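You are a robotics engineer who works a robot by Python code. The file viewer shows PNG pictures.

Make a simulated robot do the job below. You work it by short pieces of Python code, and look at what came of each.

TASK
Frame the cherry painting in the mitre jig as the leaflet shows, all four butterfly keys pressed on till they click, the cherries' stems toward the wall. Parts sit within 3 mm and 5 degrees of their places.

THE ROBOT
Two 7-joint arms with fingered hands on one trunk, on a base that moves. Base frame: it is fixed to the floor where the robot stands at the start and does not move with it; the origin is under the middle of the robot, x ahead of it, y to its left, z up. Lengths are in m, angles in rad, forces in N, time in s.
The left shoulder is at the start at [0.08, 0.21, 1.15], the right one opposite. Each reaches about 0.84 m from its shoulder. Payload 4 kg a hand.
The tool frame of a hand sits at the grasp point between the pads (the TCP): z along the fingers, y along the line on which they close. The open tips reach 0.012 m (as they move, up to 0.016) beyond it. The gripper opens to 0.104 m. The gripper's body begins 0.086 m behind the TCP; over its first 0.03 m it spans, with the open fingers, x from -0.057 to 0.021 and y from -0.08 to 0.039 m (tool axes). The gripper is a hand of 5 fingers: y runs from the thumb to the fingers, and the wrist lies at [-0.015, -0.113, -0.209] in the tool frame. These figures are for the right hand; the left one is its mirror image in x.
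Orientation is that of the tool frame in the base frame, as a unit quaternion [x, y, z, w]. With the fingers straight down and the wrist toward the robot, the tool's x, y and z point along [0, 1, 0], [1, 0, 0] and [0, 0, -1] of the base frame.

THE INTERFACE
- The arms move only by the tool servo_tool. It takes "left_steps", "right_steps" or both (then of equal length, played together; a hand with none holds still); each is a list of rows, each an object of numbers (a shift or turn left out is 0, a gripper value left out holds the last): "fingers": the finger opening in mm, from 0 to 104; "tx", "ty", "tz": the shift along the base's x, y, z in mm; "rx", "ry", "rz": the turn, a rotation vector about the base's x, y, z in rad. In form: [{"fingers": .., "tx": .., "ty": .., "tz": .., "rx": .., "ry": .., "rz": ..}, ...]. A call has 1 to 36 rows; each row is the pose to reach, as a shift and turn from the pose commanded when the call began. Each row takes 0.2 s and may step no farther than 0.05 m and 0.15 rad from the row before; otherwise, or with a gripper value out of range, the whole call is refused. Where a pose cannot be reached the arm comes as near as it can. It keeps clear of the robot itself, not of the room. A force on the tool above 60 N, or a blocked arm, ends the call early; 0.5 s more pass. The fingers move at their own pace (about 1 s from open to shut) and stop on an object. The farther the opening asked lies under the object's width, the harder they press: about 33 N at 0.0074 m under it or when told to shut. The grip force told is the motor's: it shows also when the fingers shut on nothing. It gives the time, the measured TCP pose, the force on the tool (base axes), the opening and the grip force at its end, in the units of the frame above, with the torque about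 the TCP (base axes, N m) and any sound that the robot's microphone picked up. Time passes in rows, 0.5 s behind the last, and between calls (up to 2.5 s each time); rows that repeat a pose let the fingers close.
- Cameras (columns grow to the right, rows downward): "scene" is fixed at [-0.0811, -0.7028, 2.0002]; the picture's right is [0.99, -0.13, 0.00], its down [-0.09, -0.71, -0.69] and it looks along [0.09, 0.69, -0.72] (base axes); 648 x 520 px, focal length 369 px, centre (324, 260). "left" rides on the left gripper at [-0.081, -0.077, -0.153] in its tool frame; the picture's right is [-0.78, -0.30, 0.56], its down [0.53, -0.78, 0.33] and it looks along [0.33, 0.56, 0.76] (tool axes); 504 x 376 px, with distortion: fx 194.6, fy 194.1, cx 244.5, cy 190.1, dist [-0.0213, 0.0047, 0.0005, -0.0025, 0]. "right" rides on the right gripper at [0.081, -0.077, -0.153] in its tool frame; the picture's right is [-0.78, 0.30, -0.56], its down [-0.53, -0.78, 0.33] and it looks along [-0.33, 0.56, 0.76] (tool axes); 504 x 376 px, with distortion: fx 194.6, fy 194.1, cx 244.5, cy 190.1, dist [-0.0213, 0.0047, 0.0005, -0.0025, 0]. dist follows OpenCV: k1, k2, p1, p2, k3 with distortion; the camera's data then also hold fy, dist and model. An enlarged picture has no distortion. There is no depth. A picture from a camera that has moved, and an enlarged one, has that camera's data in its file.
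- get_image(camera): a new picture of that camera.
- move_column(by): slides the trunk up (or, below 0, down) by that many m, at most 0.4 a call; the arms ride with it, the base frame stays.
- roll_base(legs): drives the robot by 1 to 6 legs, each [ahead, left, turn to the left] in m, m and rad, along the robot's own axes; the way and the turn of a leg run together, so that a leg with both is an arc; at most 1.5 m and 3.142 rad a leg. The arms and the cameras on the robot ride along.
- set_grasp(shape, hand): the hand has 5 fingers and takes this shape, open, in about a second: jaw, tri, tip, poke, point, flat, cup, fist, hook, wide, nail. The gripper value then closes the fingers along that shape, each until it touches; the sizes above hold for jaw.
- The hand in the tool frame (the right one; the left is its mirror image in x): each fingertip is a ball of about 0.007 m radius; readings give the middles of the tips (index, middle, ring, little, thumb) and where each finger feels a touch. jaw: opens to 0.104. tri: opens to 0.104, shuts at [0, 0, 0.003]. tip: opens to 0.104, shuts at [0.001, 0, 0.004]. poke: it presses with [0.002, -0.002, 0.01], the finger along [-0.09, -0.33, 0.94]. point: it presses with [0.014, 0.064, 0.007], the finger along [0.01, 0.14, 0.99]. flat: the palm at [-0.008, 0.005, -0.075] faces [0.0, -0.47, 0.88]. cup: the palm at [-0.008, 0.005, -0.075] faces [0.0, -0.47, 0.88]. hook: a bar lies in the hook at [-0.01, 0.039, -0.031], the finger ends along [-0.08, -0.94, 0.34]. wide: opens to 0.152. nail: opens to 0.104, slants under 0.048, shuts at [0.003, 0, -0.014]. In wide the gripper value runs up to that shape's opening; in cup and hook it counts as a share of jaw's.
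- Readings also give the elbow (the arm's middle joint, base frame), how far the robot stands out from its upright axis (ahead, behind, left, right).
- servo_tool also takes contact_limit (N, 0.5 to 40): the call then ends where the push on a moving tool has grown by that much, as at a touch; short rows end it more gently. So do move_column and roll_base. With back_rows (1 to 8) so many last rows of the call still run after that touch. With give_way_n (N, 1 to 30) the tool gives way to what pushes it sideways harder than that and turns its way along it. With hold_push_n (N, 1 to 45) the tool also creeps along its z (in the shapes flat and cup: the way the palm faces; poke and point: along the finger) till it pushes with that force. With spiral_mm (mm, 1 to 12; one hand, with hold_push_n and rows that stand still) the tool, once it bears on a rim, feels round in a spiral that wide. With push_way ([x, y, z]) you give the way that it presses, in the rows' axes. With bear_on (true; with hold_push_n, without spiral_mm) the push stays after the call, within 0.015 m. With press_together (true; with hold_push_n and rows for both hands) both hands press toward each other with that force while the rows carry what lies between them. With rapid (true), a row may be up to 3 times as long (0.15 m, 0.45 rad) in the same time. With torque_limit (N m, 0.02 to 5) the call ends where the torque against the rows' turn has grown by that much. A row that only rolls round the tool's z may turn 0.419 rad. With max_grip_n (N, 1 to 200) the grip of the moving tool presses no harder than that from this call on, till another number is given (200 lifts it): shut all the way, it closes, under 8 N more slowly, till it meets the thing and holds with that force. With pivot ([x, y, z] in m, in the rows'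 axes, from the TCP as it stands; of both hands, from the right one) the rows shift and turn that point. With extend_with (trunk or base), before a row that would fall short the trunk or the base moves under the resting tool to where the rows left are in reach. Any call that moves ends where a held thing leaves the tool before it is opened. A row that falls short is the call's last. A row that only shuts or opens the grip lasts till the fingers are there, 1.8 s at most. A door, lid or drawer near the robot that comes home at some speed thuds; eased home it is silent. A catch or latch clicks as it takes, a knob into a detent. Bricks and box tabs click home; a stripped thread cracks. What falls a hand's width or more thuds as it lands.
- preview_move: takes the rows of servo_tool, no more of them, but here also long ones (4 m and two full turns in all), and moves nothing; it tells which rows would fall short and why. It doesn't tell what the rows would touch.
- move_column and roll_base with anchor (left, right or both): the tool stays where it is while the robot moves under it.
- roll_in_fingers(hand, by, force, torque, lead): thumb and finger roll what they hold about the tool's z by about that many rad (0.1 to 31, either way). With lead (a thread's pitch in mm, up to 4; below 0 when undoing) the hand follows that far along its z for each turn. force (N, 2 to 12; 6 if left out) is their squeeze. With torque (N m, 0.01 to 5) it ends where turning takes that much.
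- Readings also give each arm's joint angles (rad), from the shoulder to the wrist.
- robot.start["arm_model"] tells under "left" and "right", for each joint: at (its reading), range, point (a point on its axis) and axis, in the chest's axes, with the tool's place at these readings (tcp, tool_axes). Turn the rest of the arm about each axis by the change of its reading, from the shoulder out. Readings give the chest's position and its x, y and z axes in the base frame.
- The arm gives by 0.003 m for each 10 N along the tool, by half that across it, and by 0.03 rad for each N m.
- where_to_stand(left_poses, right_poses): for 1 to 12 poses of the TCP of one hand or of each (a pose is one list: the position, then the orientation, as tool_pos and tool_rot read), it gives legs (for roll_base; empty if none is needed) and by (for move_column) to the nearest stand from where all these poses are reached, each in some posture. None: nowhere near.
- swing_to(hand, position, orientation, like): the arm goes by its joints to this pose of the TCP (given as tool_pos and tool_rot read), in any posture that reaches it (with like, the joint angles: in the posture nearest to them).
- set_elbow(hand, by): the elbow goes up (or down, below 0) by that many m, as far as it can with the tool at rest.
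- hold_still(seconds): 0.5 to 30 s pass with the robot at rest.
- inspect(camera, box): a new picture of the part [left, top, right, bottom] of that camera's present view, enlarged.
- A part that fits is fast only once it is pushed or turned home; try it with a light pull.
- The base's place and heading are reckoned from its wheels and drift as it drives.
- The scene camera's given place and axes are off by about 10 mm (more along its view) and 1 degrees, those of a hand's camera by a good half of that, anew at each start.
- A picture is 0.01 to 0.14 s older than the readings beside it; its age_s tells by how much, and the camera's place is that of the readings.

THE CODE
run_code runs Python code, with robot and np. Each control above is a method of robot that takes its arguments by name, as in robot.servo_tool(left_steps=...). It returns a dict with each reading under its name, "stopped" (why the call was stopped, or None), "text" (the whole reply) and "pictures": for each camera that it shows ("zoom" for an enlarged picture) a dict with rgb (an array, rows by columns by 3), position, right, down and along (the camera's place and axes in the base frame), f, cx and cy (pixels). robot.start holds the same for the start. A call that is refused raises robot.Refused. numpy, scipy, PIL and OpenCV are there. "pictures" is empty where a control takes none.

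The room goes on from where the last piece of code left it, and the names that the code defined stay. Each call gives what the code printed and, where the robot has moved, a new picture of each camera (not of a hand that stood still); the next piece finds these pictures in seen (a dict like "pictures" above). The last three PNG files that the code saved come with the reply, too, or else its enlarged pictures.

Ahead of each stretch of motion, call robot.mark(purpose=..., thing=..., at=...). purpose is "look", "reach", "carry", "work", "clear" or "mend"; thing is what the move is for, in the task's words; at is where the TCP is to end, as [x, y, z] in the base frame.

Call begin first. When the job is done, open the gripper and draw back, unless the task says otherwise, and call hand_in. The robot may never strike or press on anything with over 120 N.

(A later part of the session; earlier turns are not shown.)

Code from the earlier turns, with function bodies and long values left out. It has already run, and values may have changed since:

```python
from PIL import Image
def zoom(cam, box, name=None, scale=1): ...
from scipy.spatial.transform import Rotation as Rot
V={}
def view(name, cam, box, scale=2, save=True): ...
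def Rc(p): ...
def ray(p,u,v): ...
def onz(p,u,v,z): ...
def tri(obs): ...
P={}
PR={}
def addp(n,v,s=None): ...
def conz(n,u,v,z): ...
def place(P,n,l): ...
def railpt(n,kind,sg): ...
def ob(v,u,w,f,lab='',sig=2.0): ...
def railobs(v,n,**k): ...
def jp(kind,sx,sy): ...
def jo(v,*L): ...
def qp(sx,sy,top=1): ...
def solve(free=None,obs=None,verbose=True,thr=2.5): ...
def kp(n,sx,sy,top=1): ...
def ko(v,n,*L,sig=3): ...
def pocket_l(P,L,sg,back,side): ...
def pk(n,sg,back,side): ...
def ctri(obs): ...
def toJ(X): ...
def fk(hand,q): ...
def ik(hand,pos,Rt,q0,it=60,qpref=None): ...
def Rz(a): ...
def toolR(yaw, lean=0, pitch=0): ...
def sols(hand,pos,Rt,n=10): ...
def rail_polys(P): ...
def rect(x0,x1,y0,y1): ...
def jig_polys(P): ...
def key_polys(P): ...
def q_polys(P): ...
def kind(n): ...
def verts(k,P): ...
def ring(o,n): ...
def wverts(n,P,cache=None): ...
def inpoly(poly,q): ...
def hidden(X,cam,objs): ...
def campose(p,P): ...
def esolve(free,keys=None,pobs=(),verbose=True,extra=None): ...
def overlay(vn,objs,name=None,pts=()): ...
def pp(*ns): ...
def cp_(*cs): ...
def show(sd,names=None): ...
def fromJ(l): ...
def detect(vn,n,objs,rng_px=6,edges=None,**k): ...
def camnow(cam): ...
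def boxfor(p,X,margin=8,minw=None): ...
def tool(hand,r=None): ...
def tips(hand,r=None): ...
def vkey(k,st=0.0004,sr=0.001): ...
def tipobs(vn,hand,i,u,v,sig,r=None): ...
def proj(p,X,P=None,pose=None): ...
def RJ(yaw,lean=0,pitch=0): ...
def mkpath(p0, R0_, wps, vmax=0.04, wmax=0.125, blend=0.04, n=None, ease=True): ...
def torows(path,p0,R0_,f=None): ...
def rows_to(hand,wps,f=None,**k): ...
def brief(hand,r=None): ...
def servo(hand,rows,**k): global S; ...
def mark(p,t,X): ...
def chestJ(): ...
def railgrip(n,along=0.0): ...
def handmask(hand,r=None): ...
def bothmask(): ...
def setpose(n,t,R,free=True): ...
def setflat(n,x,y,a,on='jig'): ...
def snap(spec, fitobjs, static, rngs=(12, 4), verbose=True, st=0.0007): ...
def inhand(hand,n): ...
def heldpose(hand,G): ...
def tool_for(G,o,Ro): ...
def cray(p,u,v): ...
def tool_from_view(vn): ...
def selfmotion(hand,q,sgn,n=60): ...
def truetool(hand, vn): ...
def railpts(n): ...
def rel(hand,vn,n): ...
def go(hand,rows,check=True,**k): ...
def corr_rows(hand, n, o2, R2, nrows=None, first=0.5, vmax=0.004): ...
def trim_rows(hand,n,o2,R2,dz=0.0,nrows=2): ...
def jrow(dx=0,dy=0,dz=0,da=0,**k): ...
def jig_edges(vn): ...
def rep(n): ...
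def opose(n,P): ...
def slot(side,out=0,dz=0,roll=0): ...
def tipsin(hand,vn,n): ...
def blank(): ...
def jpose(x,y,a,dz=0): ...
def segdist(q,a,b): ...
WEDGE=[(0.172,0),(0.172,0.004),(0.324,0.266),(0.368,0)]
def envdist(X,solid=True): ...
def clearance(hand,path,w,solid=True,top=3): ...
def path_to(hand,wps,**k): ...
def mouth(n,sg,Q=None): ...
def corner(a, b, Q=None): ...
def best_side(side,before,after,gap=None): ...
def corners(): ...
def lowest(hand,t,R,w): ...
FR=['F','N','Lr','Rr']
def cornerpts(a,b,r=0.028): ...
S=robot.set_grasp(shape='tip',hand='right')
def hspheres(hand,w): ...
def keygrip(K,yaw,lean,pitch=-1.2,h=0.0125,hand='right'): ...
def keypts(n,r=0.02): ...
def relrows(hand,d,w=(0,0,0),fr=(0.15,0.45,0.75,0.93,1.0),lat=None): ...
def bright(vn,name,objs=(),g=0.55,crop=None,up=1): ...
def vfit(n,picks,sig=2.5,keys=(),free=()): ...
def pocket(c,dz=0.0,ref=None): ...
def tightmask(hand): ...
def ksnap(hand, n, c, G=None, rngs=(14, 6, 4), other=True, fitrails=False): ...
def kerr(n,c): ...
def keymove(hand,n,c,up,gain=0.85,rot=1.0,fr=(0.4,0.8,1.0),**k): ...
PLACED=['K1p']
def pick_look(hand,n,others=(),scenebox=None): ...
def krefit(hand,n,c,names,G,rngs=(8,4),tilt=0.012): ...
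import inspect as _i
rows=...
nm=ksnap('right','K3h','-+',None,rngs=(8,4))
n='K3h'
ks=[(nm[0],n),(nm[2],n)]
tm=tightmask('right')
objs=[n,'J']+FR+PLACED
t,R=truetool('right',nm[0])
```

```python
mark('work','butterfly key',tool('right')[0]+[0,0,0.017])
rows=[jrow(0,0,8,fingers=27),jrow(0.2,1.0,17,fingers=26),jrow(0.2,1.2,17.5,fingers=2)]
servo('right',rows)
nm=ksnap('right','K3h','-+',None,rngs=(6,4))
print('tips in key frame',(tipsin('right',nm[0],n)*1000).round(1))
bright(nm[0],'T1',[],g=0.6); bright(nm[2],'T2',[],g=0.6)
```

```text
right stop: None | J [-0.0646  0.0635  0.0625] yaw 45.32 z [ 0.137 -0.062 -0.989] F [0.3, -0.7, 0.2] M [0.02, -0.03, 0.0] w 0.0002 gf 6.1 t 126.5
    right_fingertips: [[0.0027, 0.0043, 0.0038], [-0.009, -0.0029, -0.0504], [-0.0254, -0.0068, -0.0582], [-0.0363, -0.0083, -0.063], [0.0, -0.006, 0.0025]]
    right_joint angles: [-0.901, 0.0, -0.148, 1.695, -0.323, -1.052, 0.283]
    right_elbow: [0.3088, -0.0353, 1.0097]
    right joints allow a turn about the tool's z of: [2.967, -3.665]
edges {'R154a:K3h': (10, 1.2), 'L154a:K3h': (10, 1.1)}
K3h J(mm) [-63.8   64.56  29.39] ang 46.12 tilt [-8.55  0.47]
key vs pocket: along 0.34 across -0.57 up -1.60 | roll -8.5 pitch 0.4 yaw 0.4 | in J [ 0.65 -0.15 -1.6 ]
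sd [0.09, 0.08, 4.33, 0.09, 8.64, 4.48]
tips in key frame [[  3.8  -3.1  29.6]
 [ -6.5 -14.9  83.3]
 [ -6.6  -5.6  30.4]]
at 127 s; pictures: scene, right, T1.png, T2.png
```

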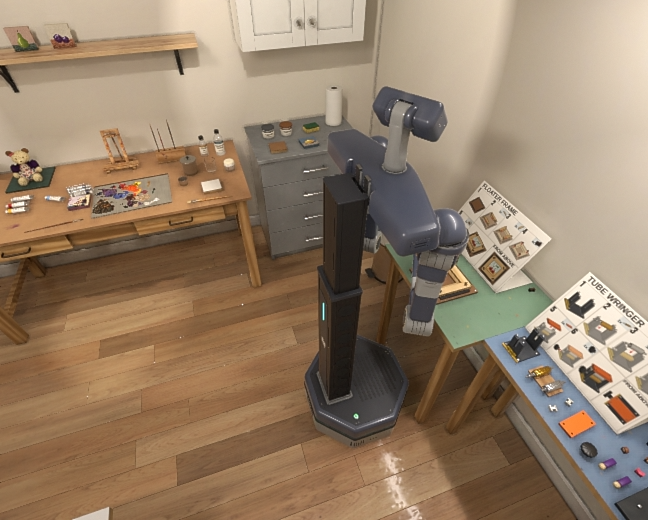

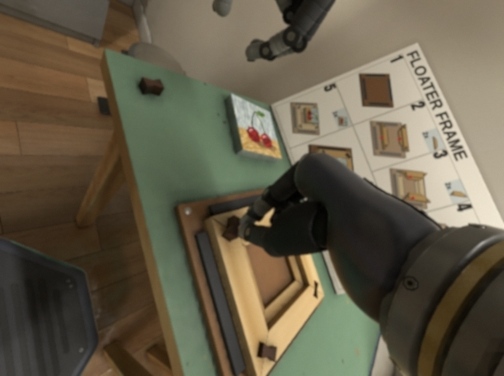

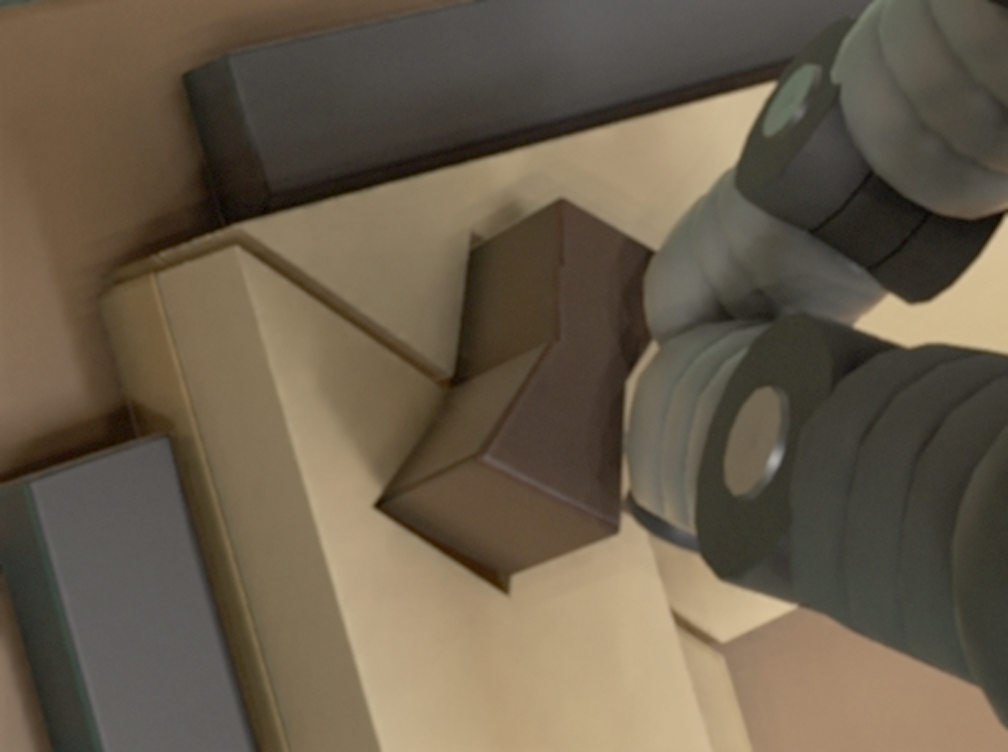

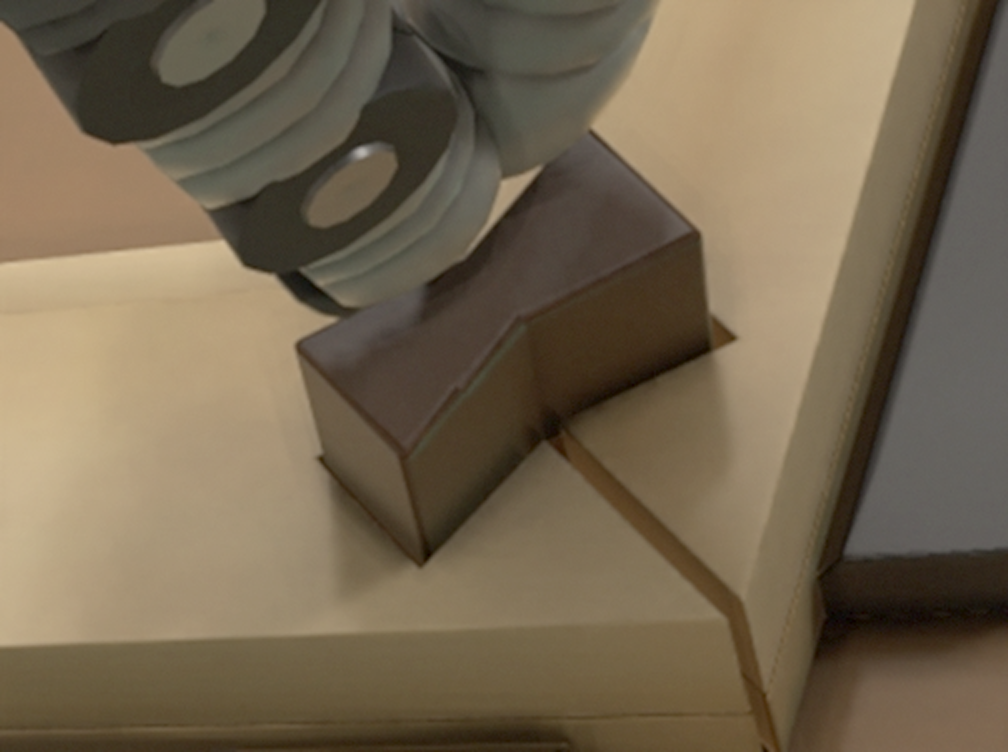

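```python
mark('work','butterfly key',tool('right')[0]+[0,0,-0.012])
rows=[jrow(0,1.4,-4),jrow(0,1.4,-6),jrow(0.5,0.9,-7.5),jrow(1.0,0.4,-9),jrow(1.4,0,-10.5),jrow(1.4,0,-12)]
servo('right',rows,contact_limit=4)
print([l for l in S['text'].split('\n') if 'sound' in l.lower() or 'click' in l.lower()])
nm=ksnap('right','K3h','-+',None,rngs=(6,4))
bright(nm[0],'T1',[],g=0.6); bright(nm[2],'T2',[],g=0.6)
```

```text
right stop: None | J [-0.0623  0.0632  0.0516] yaw 45.32 z [ 0.137 -0.062 -0.989] F [-0.6, 0.0, 0.2] M [-0.01, 0.02, 0.04] w 0.0002 gf 5.9 t 128.0
    right_fingertips: [[0.0027, 0.0043, 0.0038], [-0.0093, -0.0011, -0.0595], [-0.0251, -0.0045, -0.0654], [-0.0367, -0.0049, -0.0713], [0.0, -0.006, 0.0025]]
    right_joint angles: [-0.897, -0.003, -0.147, 1.66, -0.326, -1.016, 0.29]
    right_elbow: [0.3074, -0.0375, 1.0114]
    right joints allow a turn about the tool's z of: [2.793, -3.491]
[]
edges {'R155a:K3h': (4, 0.4), 'L155a:K3h': (5, 0.5)}
K3h J(mm) [-63.43  64.61  27.86] ang 44.31 tilt [-2.8  -0.72]
key vs pocket: along 0.64 across -0.80 up -3.14 | roll -2.8 pitch -0.7 yaw -1.4 | in J [ 1.02 -0.1  -3.14]
sd [0.1, 0.08, 5.88, 0.14, 11.06, 10.66]
at 128 s; pictures: scene, right, T1.png, T2.png
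```

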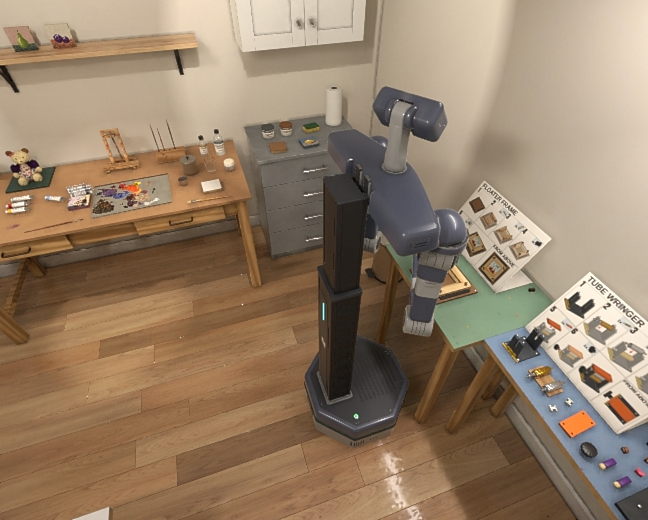

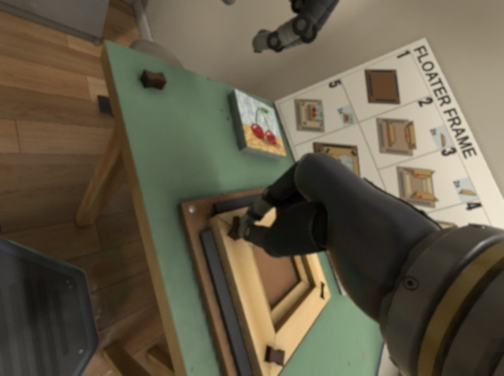

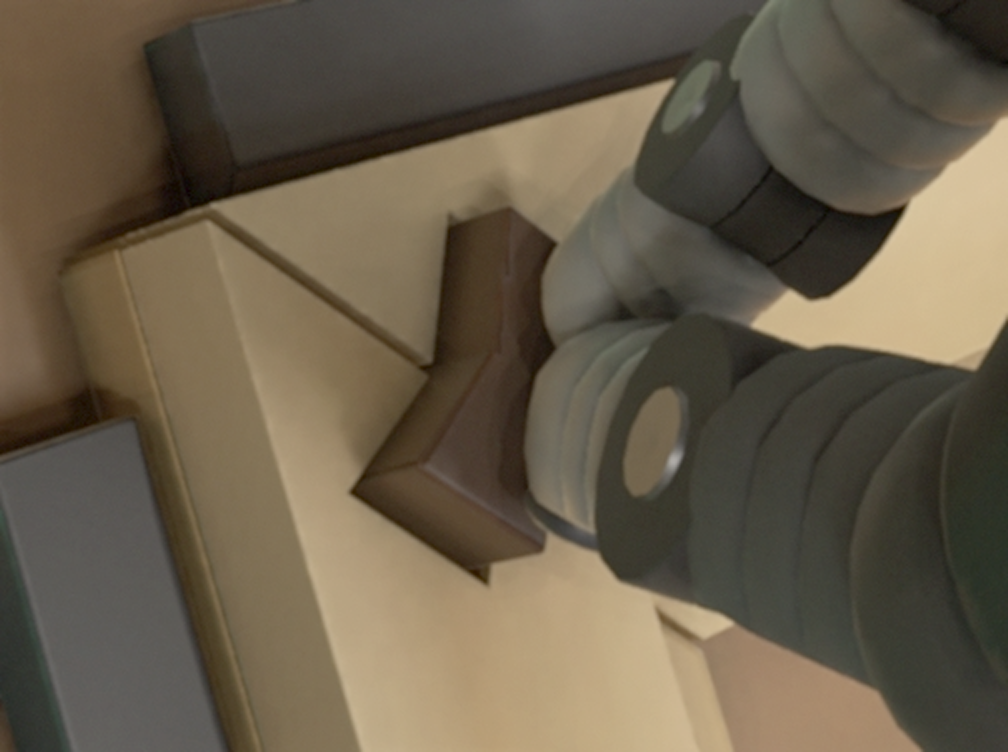

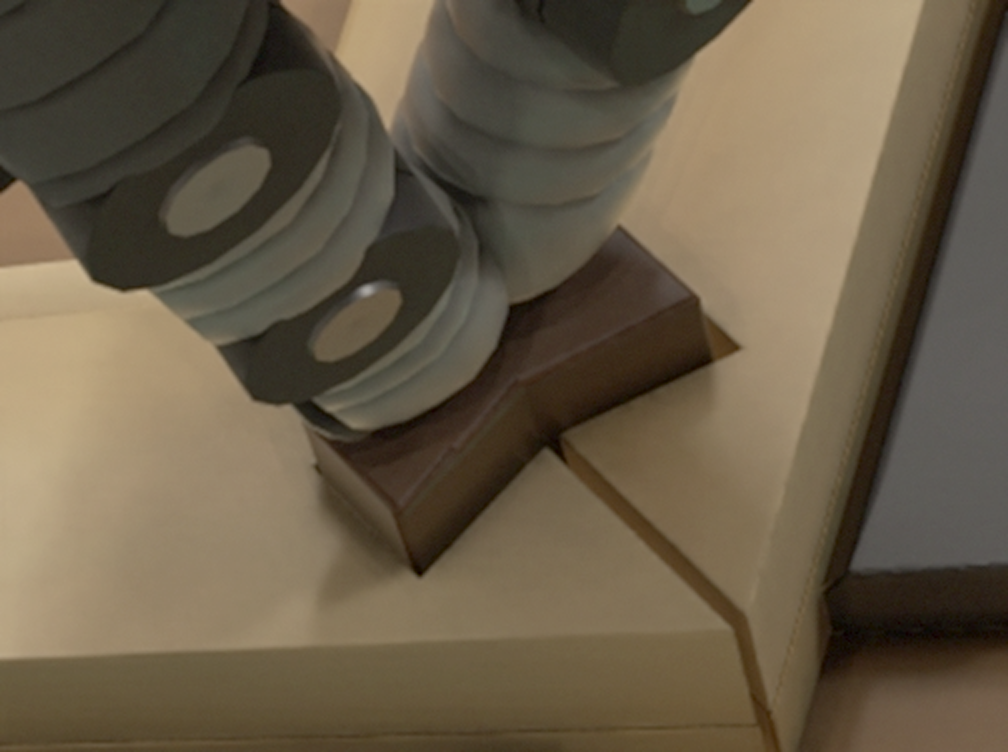

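```python
PR['K3h_rx']=(0,0.03); PR['K3h_ry']=(0,0.03)
vfit('K3h',{nm[0]:{5:(424,463),4:(503,350),3:(509,206),0:(544,547)},nm[2]:{3:(398,510),4:(520,382),5:(699,297),0:(620,227)}})
kerr('K3h','-+'); PLACED=['K1p','K3h']
rep('K2b'); 
a2=np.degrees(P['K2b_a']-P['J_a']); print(a2)
```

```text
K3h J(mm) [-63.99  65.14  21.7 ] ang 44.93 tilt [0.65 0.11]
res [('5', [-6.0, 0.0]), ('4', [-9.0, -1.0]), ('3', [-0.0, -5.0]), ('0', [0.0, 4.0]), ('3', [-3.0, 1.0]), ('4', [-0.0, -2.0]), ('5', [-0.0, -2.0]), ('0', [-31.0, -30.0])] sd [0.36, 0.43, 17.06, 0.21, 22.95, 19.54]
key vs pocket: along 0.62 across -0.03 up -9.30 | roll 0.7 pitch 0.1 yaw -0.8 | in J [ 0.45  0.43 -9.3 ]
K2b J(mm) [ 327.01 -165.52    0.  ] ang -11.83 tilt [0. 0.]
-11.827479973646774
at 128 s; pictures: none, as the robot has not moved
```

```python
vfit('K3h',{nm[0]:{5:(424,463),4:(503,350),3:(509,206),0:(544,547)},nm[2]:{3:(398,510),4:(520,382),5:(699,297)}})
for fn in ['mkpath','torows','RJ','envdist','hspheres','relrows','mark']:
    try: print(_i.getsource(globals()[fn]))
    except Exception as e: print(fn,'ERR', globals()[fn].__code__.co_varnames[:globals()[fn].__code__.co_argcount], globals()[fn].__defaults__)
tg,Rg=keygrip('K2b',a2,27,-2,0.013); print(toJ(tg), (Rz(-P['J_a'])@Rg).round(3))
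for ln in (18,22,27,32):
    tg_,Rg_=keygrip('K2b',a2,ln,-2,0.013); print(ln,clearance('right',[(tg_,Rg_),(tg_+[0,0,0.016],Rg_)],29,top=4))
```

```text
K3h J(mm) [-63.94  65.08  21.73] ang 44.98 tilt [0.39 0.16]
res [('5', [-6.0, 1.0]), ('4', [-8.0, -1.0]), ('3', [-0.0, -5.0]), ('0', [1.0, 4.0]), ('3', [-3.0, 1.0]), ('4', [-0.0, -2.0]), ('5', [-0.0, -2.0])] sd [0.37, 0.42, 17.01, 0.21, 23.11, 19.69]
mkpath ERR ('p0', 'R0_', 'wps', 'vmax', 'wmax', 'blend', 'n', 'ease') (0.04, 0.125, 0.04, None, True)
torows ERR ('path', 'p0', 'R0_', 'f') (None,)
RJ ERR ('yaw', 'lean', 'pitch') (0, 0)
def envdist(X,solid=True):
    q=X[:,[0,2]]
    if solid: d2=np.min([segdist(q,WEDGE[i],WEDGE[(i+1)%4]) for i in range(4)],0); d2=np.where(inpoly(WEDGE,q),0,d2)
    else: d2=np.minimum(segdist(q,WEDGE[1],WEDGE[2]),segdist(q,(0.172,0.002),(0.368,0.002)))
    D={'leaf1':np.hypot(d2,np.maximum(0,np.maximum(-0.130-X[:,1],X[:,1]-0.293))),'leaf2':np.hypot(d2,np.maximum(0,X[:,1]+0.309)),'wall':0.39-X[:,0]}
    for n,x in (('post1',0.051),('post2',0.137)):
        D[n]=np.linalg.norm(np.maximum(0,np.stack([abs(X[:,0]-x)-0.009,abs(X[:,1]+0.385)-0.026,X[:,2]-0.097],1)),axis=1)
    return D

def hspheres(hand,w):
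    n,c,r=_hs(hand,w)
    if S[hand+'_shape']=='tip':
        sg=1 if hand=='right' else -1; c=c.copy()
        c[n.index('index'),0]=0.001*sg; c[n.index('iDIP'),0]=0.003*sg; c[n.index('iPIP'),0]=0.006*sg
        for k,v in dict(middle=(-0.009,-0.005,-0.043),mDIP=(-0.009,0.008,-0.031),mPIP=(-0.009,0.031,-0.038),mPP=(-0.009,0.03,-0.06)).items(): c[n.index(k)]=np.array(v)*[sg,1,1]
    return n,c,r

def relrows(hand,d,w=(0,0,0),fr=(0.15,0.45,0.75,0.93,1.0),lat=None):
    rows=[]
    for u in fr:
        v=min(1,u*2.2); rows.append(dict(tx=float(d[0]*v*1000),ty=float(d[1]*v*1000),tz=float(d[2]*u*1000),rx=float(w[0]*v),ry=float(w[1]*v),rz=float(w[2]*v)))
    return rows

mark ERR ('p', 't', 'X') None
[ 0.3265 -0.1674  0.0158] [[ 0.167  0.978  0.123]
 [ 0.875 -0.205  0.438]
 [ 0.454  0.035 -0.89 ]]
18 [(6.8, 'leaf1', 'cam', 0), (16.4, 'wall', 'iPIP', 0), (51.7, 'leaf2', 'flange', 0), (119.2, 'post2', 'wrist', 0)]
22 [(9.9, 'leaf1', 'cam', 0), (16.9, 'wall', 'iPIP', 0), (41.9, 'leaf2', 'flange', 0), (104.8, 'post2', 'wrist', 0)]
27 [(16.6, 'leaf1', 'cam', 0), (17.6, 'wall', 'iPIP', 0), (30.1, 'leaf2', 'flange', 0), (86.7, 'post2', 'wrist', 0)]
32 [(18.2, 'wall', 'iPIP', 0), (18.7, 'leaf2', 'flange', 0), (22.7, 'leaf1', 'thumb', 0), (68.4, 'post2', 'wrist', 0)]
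at 128 s; pictures: none, as the robot has not moved
```

```python
t0,R0=tool('right')
wps=[(t0+[0,0,0.035],R0),(fromJ((0.06,-0.13,0.095)),RJ(10,20,-2)),(fromJ((0.17,-0.205,0.07)),Rg),(fromJ((0.27,-0.185,0.045)),Rg),(tg+[0,0,0.016],Rg)]
path=path_to('right',wps,blend=0.04,vmax=0.04)
print(len(path)); print(clearance('right',path,29,top=5))
for t,R in path: print(toJ(t).round(3),end=' ')
fr=[2,8,16,24]+[29]*(len(path)-4)
rows=torows(path,t0,R0)
for r,f in zip(rows,fr): r['fingers']=f
rows[0].pop('fingers')
print(robot.preview_move(right_steps=rows)['text'][:600])
```

```text
24
[(17.6, 'wall', 'iPIP', 23), (21.6, 'leaf2', 'palm2', 20), (22.7, 'leaf1', 'thumb', 23), (73.3, 'post2', 'palm2', 18), (88.8, 'post1', 'flange', 17)]
[-0.062  0.063  0.064] [-0.053  0.048  0.081] [-0.035  0.02   0.088] [-0.014 -0.013  0.09 ] [ 0.006 -0.045  0.091] [ 0.027 -0.078  0.093] [ 0.047 -0.109  0.094] [ 0.063 -0.13   0.094] [ 0.074 -0.139  0.092] [ 0.083 -0.146  0.09 ] [ 0.093 -0.153  0.087] [ 0.103 -0.159  0.085] [ 0.112 -0.166  0.083] [ 0.122 -0.172  0.081] [ 0.132 -0.179  0.079] [ 0.141 -0.186  0.076] [ 0.151 -0.192  0.074] [ 0.161 -0.199  0.072] [ 0.179 -0.201  0.068] [ 0.209 -0.197  0.06 ] [ 0.246 -0.19   0.051] [ 0.283 -0.18   0.042] [ 0.315 -0.171  0.034] [ 0.327 -0.167  0.032] every row is in reach
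right fingertips at the last pose, as now bent (base frame): [[0.915, 0.198, 0.828], [0.907, 0.158, 0.879], [0.904, 0.141, 0.878], [0.904, 0.128, 0.877], [0.905, 0.194, 0.827]]
at 128 s; pictures: scene
```

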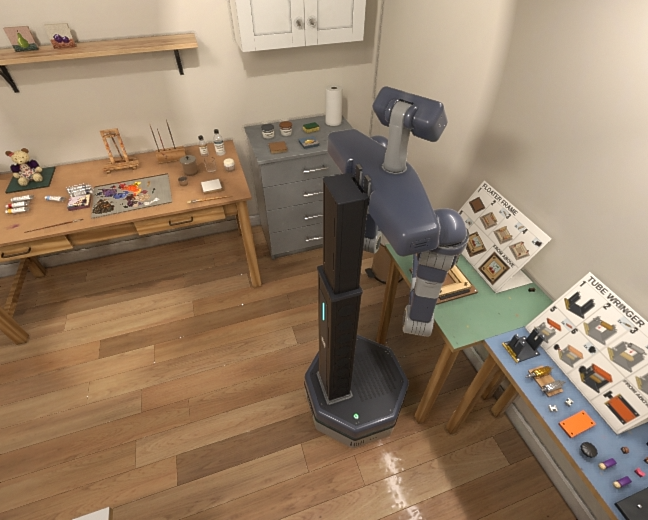

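```python
for i in range(len(path)):
    Rp=R0 if i==0 else path[i-1][1]
    print(i,round(Rot.from_matrix(path[i][1]@Rp.T).magnitude(),3),(Rz(-P['J_a'])@path[i][1])[:,1].round(2),(Rz(-P['J_a'])@path[i][1])[:,2].round(2))
print((Rz(-P['J_a'])@RJ(10,20,-2)).round(2))
```

```text
0 0.0 [0.7  0.71 0.05] [ 0.14 -0.06 -0.99]
1 0.042 [0.68 0.73 0.05] [ 0.12 -0.04 -0.99]
2 0.077 [0.64 0.77 0.05] [ 0.08 -0.   -1.  ]
3 0.091 [0.59 0.81 0.05] [ 0.03  0.04 -1.  ]
4 0.091 [0.53 0.84 0.06] [-0.02  0.08 -1.  ]
5 0.091 [0.48 0.88 0.06] [-0.07  0.11 -0.99]
6 0.079 [0.43 0.9  0.08] [-0.12  0.14 -0.98]
7 0.048 [0.45 0.89 0.09] [-0.15  0.18 -0.97]
8 0.102 [0.54 0.84 0.1 ] [-0.15  0.21 -0.97]
9 0.122 [0.63 0.77 0.11] [-0.14  0.25 -0.96]
10 0.122 [0.72 0.68 0.11] [-0.12  0.28 -0.95]
11 0.122 [0.8  0.59 0.11] [-0.1   0.31 -0.94]
12 0.122 [0.87 0.49 0.11] [-0.08  0.34 -0.94]
13 0.122 [0.92 0.38 0.1 ] [-0.05  0.37 -0.93]
14 0.122 [0.96 0.27 0.09] [-0.02  0.39 -0.92]
15 0.122 [0.99 0.15 0.08] [ 0.02  0.41 -0.91]
16 0.122 [1.   0.03 0.07] [ 0.05  0.42 -0.9 ]
17 0.121 [ 0.99 -0.09  0.05] [ 0.09  0.43 -0.9 ]
18 0.085 [ 0.98 -0.17  0.04] [ 0.11  0.44 -0.89]
19 0.032 [ 0.98 -0.2   0.03] [ 0.12  0.44 -0.89]
20 0.0 [ 0.98 -0.2   0.03] [ 0.12  0.44 -0.89]
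21 0.0 [ 0.98 -0.2   0.03] [ 0.12  0.44 -0.89]
22 0.0 [ 0.98 -0.2   0.03] [ 0.12  0.44 -0.89]
23 0.0 [ 0.98 -0.2   0.03] [ 0.12  0.44 -0.89]
[[-0.91  0.39 -0.16]
 [ 0.36  0.92  0.16]
 [ 0.21  0.09 -0.97]]
at 128 s; pictures: none, as the robot has not moved
```

```python
import types,dis
def gl(co):
    s={i.argval for i in dis.get_instructions(co) if i.opname=='LOAD_GLOBAL'}
    for c in co.co_consts:
        if isinstance(c,types.CodeType): s|=gl(c)
    return s
used={}
for k_,v_ in list(globals().items()):
    if isinstance(v_,types.FunctionType) and v_.__globals__ is globals():
        for g_ in gl(v_.__code__):
            if g_ in globals() and not callable(globals()[g_]) and not isinstance(globals()[g_],types.ModuleType): used.setdefault(g_,[]).append(k_)
print({k_:v_[:3] for k_,v_ in used.items()})
R0=np.array([[0,1,0],[1,0,0],[0,0,-1.]])
print(np.abs(RJ(a2,27,-2)-Rg).max())
```

```text
{'robot': ['zoom', 'view', 'camnow'], 'V': ['view', 'tri', 'conz'], 'P': ['addp', 'cray', 'solve'], 'PR': ['addp', 'solve', 'esolve'], 'OBS': ['ob', 'solve'], 'far': ['railobs'], 'EXTRA': ['solve', 'esolve'], 'AM': ['fk', 'ik', 'sols'], 'R0': ['toolR', 'brief'], 'rng': ['sols'], 'GEO': ['verts', 'hidden'], 'ON': ['opose', 'setpose', 'setflat'], 'EO': ['esolve', 'overlay', '_old_detect'], 'EDG': ['overlay', '_old_detect'], 'S': ['tool', 'tips', 'brief'], 'TOBS': ['tipobs'], 'VC': ['snap', 'ksnap', 'pick_look'], 'Tc': ['tool_from_view', 'truetool'], 'WEDGE': ['envdist'], 'CN': ['pocket', 'ksnap', 'krefit'], 'FR': ['ksnap', 'krefit'], 'PLACED': ['ksnap', 'krefit'], 'KTOP': ['krefit']}
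0.0
at 128 s; pictures: none, as the robot has not moved
```

```python
ta,Ra=tool('right')
wps=[(ta+[0,0,0.035],Ra),(fromJ((0.06,-0.13,0.095)),RJ(10,20,-2)),(fromJ((0.17,-0.205,0.07)),Rg),(fromJ((0.235,-0.192,0.054)),Rg)]
path=path_to('right',wps,blend=0.04,vmax=0.04)
print(len(path),clearance('right',path,29,top=3))
rows=torows(path,ta,Ra)
for r_,f_ in zip(rows[1:],[8,16,24]+[29]*40): r_['fingers']=f_
mark('reach','butterfly key',wps[-1][0])
go('right',rows)
full=camnow('right')
view('A','right',boxfor(full,[opose('K2b',P)[0]+[0,0,0.008]],minw=200),save=False); overlay('A',['K2b'],'T1')
```

```text
15 [(19.5, 'leaf2', 'lMCP', 13), (47.3, 'leaf1', 'thumb', 14), (76.6, 'post2', 'palm2', 12)]
right stop: None | J [ 0.2344 -0.1902  0.0527] yaw -11.69 z [ 0.125  0.433 -0.892] F [0.9, -1.2, -0.9] M [-0.01, 0.02, -0.03] w 0.0276 gf 0.1 t 131.5
    right_fingertips: [[0.0007, 0.022, 0.0047], [-0.0094, -0.0025, -0.0475], [-0.0251, -0.0073, -0.0561], [-0.0354, -0.0079, -0.0616], [0.0004, -0.0213, 0.0022]]
    right_joint angles: [-0.269, 0.41, 0.483, 1.147, 0.29, -0.822, -0.014]
    right_elbow: [0.4052, 0.0338, 1.0287]
    right joints allow a turn about the tool's z of: [1.92, -1.396]
at 131 s; pictures: scene, right, T1.png
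```

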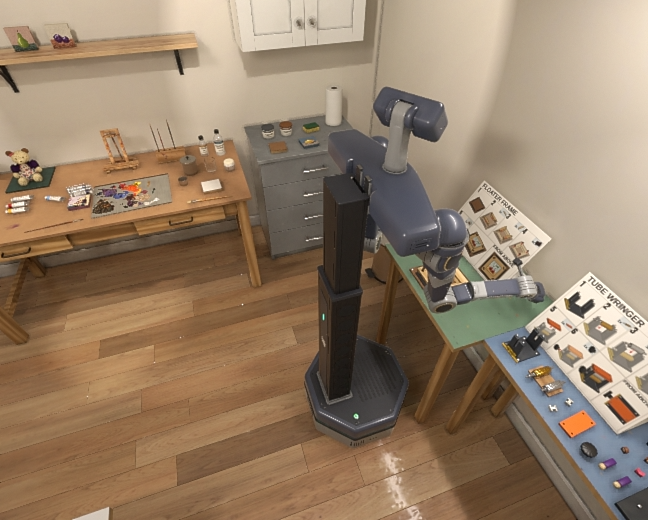

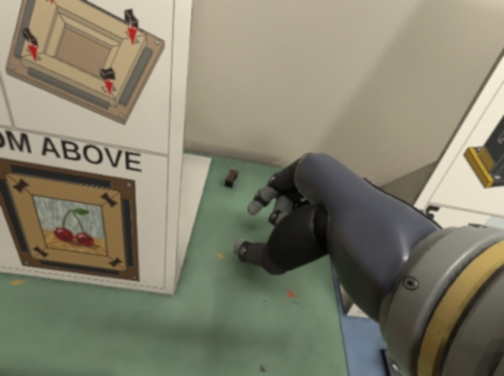

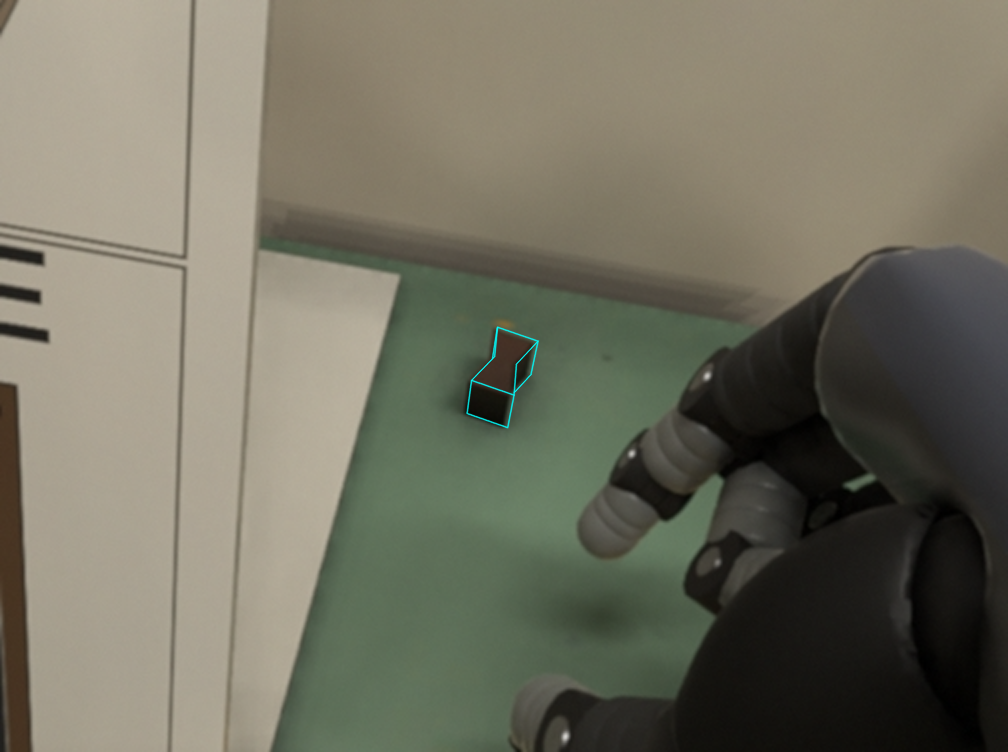

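```python
from PIL import ImageDraw
view('B','right',[0,0,504,376],scale=1,save=False); p_=V['B']; im=Image.fromarray(p_['rgb']); d_=ImageDraw.Draw(im)
def line3(a,b,col):
    X=np.array([fromJ(np.array(a)+(np.array(b)-np.array(a))*u) for u in np.linspace(0,1,30)]); uv=proj(p_,X)/p_['scale']
    d_.line([tuple(x) for x in uv],fill=col,width=1)
print(WEDGE, p_['rgb'].shape)
line3((0.172,-0.13,0),(0.29,-0.13,0.206),'red'); line3((0.172,-0.13,0),(0.368,-0.13,0),'red'); line3((0.172,-0.13,0),(0.172,0.05,0),'red')
line3((0.172,-0.309,0),(0.324,-0.309,0.266),'blue'); line3((0.39,-0.1,0),(0.39,-0.3,0),'yellow')
im.save('T1.png')
ta,Ra=tool('right')
wps=[(fromJ((0.285,-0.18,0.042)),Rg),(tg+[0,0,0.016],Rg)]
path=path_to('right',wps,blend=0.03,vmax=0.03); print(len(path),clearance('right',path,29,top=3))
```

```text
[(0.172, 0), (0.172, 0.004), (0.324, 0.266), (0.368, 0)] (376, 504, 3)
6 [(17.6, 'wall', 'iPIP', 5), (22.7, 'leaf1', 'thumb', 5), (23.3, 'leaf2', 'palm2', 1)]
at 131 s; pictures: T1.png
```

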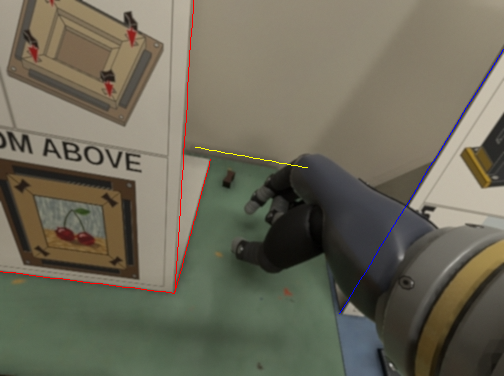

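```python
rows=torows(path,ta,Ra); mark('reach','butterfly key',tg)
go('right',rows)
nm,ti=pick_look('right','K2b')
```

```text
right stop: None | J [ 0.3269 -0.1689  0.0327] yaw -12.15 z [ 0.127  0.44  -0.889] F [-0.2, 0.4, -0.3] M [-0.05, 0.01, -0.02] w 0.0276 gf 0.0 t 133.1
    right_fingertips: [[0.0007, 0.022, 0.0047], [-0.0094, -0.0025, -0.0475], [-0.0251, -0.0073, -0.0561], [-0.0354, -0.0079, -0.0616], [0.0004, -0.0213, 0.0022]]
    right_joint angles: [-0.138, 0.78, 0.452, 0.518, 0.241, -0.562, -0.099]
    right_elbow: [0.502, 0.0551, 1.0797]
    right joints allow a turn about the tool's z of: [0.873, -0.524]
edges {'R156a:K2b': (8, 0.9)}
K2b J(mm) [ 326.87 -165.47    0.  ] ang -11.42 tilt [0. 0.]
vr156 [ 1.23 -0.13 -0.3  -1.13 -0.67 -0.07]
tips [[ 24.1  -1.4  30.3]
 [-19.3  -2.3  30.8]]
at 133 s; pictures: scene, right, T1.png
```

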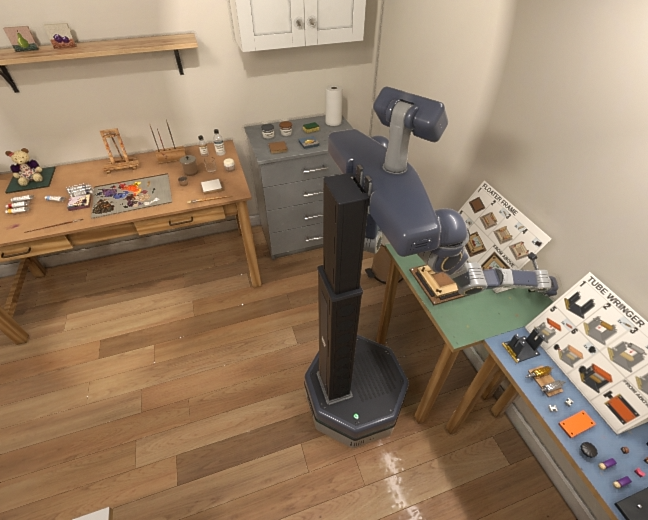

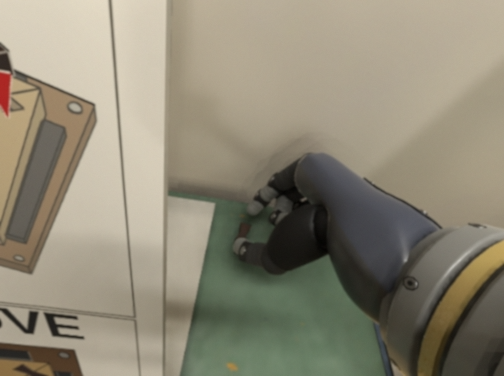

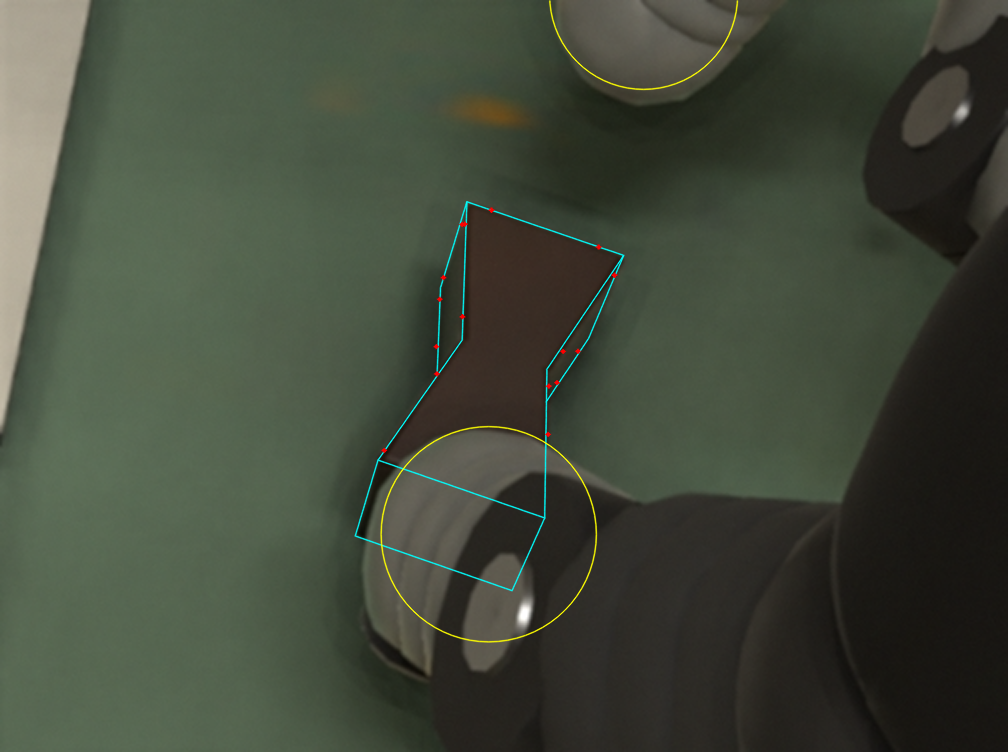

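```python
o_,Ro_=opose('K2b',P); d=Ro_@(np.array([0,0,0.0127])-ti.mean(0))
mark('reach','butterfly key',tool('right')[0]+d)
servo('right',relrows('right',d,(0,0,np.radians(0.5)),fr=(0.3,0.7,1.0)))
nm,ti=pick_look('right','K2b')
```

```text
right stop: None | J [ 0.324  -0.1663  0.0137] yaw -11.78 z [ 0.127  0.441 -0.889] F [0.1, -0.3, 0.8] M [0.02, 0.05, -0.01] w 0.0275 gf 0.1 t 134.2
    right_fingertips: [[0.0007, 0.022, 0.0047], [-0.0094, -0.0025, -0.0475], [-0.0251, -0.0073, -0.0561], [-0.0354, -0.0079, -0.0616], [0.0004, -0.0213, 0.0022]]
    right_touch: [-, -, -, -, [-0.0058, -0.0242, 0.0111]]
    right_joint angles: [-0.115, 0.798, 0.454, 0.414, 0.293, -0.492, -0.178]
    right_elbow: [0.5054, 0.0527, 1.087]
    right joints allow a turn about the tool's z of: [0.0, 0.0]
edges {'R157a:K2b': (12, 0.7)}
K2b J(mm) [ 326.73 -165.44    0.  ] ang -11.45 tilt [0. 0.]
vr157 [ 1.1   0.01  0.21 -0.54 -1.68  0.02]
tips [[ 21.   -0.   11.3]
 [-22.4  -1.2  11.7]]
at 134 s; pictures: scene, right, T1.png
```

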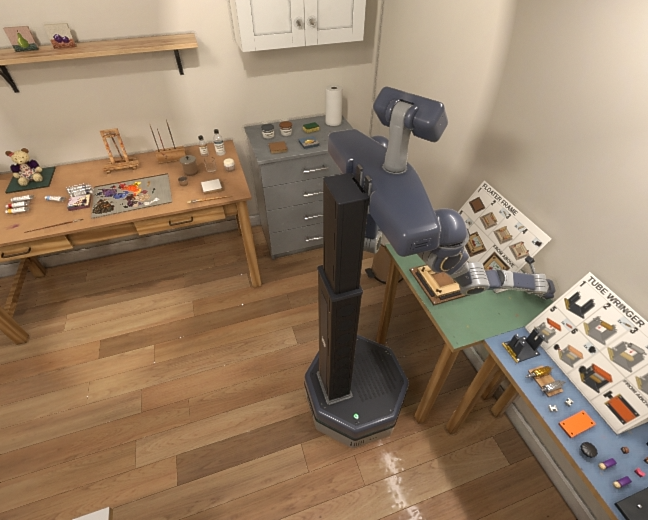

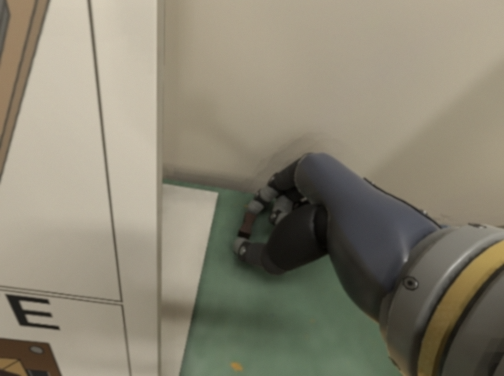

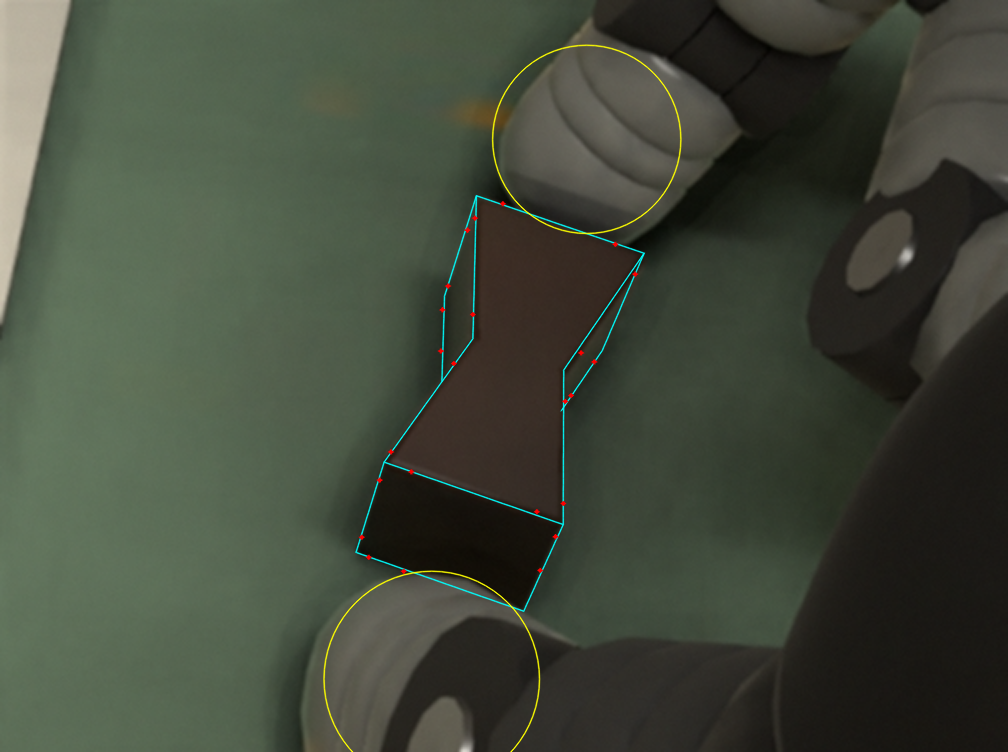

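```python
d=Ro_@np.array([0.0005,0.0004,0.0019])*1000
r1=dict(tx=float(d[0]),ty=float(d[1]),tz=float(d[2]))
mark('reach','butterfly key',tool('right')[0]+d/1000)
servo('right',[dict(r1),dict(r1,fingers=0)],max_grip_n=6)
nm,ti=pick_look('right','K2b')
G=rel('right',nm[0],'K2b'); print(G[0]*1000)
```

```text
right stop: None | J [ 0.3259 -0.1656  0.0172] yaw -11.68 z [ 0.125  0.44  -0.889] F [0.1, -0.4, -0.3] M [0.0, -0.02, 0.0] w 0.0161 gf 5.9 t 136.0
    right_fingertips: [[-0.0001, 0.0141, 0.0033], [-0.008, -0.0031, -0.0561], [-0.0247, -0.0064, -0.0646], [-0.0363, -0.0081, -0.0685], [-0.0006, -0.0179, 0.0031]]
    right_touch: [[0.0, 0.0105, 0.0044], -, -, -, [-0.0003, -0.0122, 0.0033]]
    right_joint angles: [-0.12, 0.796, 0.452, 0.431, 0.283, -0.503, -0.164]
    right_elbow: [0.5017, 0.0523, 1.0855]
    right joints allow a turn about the tool's z of: [0.0, 0.0]
edges {'R158a:K2b': (8, 0.8)}
K2b J(mm) [ 326.62 -165.3     0.  ] ang -10.30 tilt [0. 0.]
vr158 [ 1.07 -0.88  0.51 -0.57 -0.55 -0.33]
tips [[ 13.9  -0.9  15.9]
 [-18.   -0.6  14.7]]
[-6.6545 -0.4161 17.2571]
at 136 s; pictures: scene, right, T1.png
```

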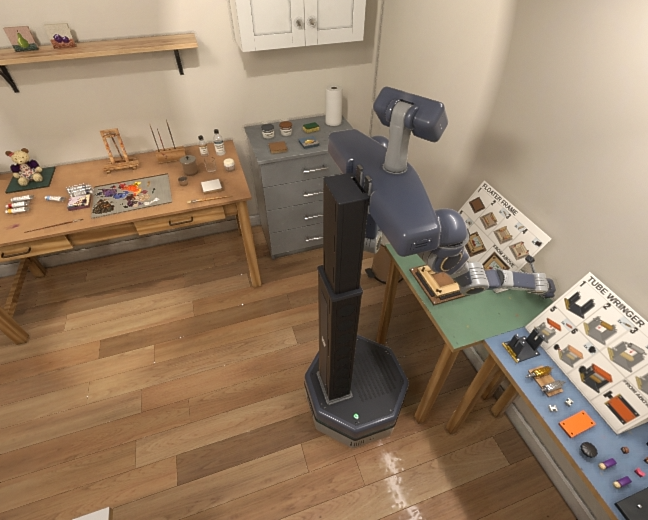

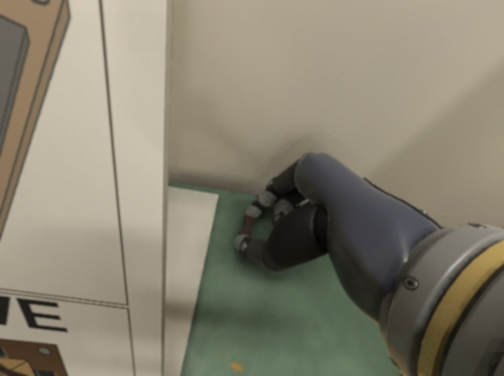

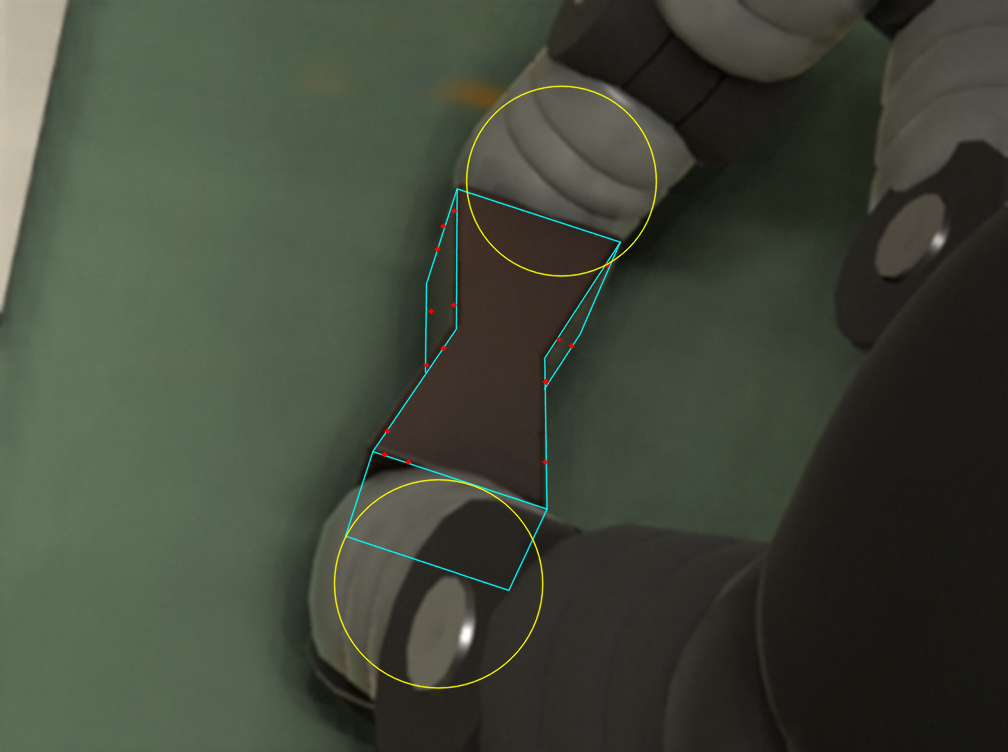

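```python
mark('carry','butterfly key',tool('right')[0]+[0,0,0.007])
servo('right',[jrow(-0.5,0,3),jrow(-1,0,7)])
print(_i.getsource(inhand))
```

```text
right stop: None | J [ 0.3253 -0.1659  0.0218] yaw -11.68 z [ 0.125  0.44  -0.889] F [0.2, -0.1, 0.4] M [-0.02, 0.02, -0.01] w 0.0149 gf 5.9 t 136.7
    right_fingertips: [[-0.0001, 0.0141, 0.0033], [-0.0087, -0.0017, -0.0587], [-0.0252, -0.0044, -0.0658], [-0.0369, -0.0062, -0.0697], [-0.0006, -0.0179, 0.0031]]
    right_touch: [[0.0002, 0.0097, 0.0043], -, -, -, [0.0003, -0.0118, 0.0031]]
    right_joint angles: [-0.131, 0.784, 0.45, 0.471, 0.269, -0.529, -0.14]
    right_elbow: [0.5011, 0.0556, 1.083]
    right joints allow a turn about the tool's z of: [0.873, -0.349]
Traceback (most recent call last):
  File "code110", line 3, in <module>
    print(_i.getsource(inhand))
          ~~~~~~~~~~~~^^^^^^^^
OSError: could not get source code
at 137 s; pictures: scene, right
```

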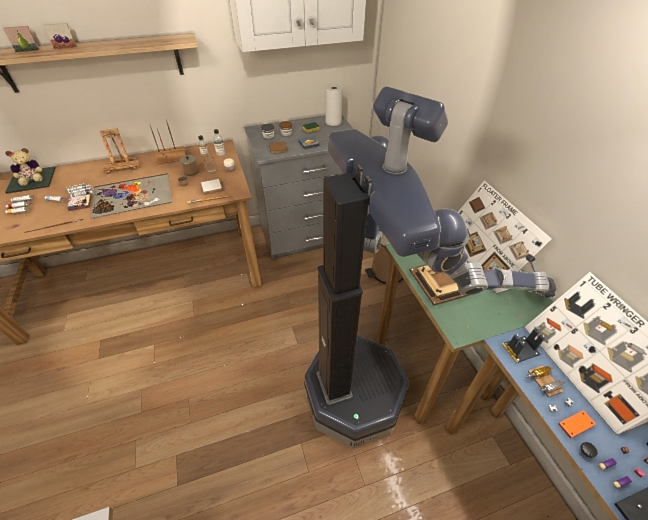

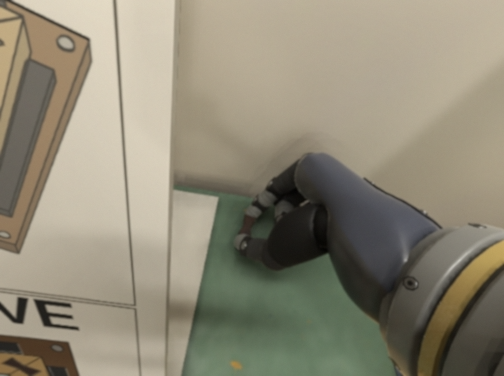

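```python
pv=V[nm[0]]; view('A','right',pv['box'],scale=pv['scale'],save=False)
a_=(255*(pv['rgb']/255.)**0.6).astype(np.uint8); b_=(255*(V['A']['rgb']/255.)**0.6).astype(np.uint8)
Image.fromarray(np.hstack([a_,b_])).resize((1512,564),Image.LANCZOS).save('T1.png')
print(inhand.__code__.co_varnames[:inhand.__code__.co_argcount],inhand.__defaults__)
```

```text
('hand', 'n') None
at 137 s; pictures: T1.png
```

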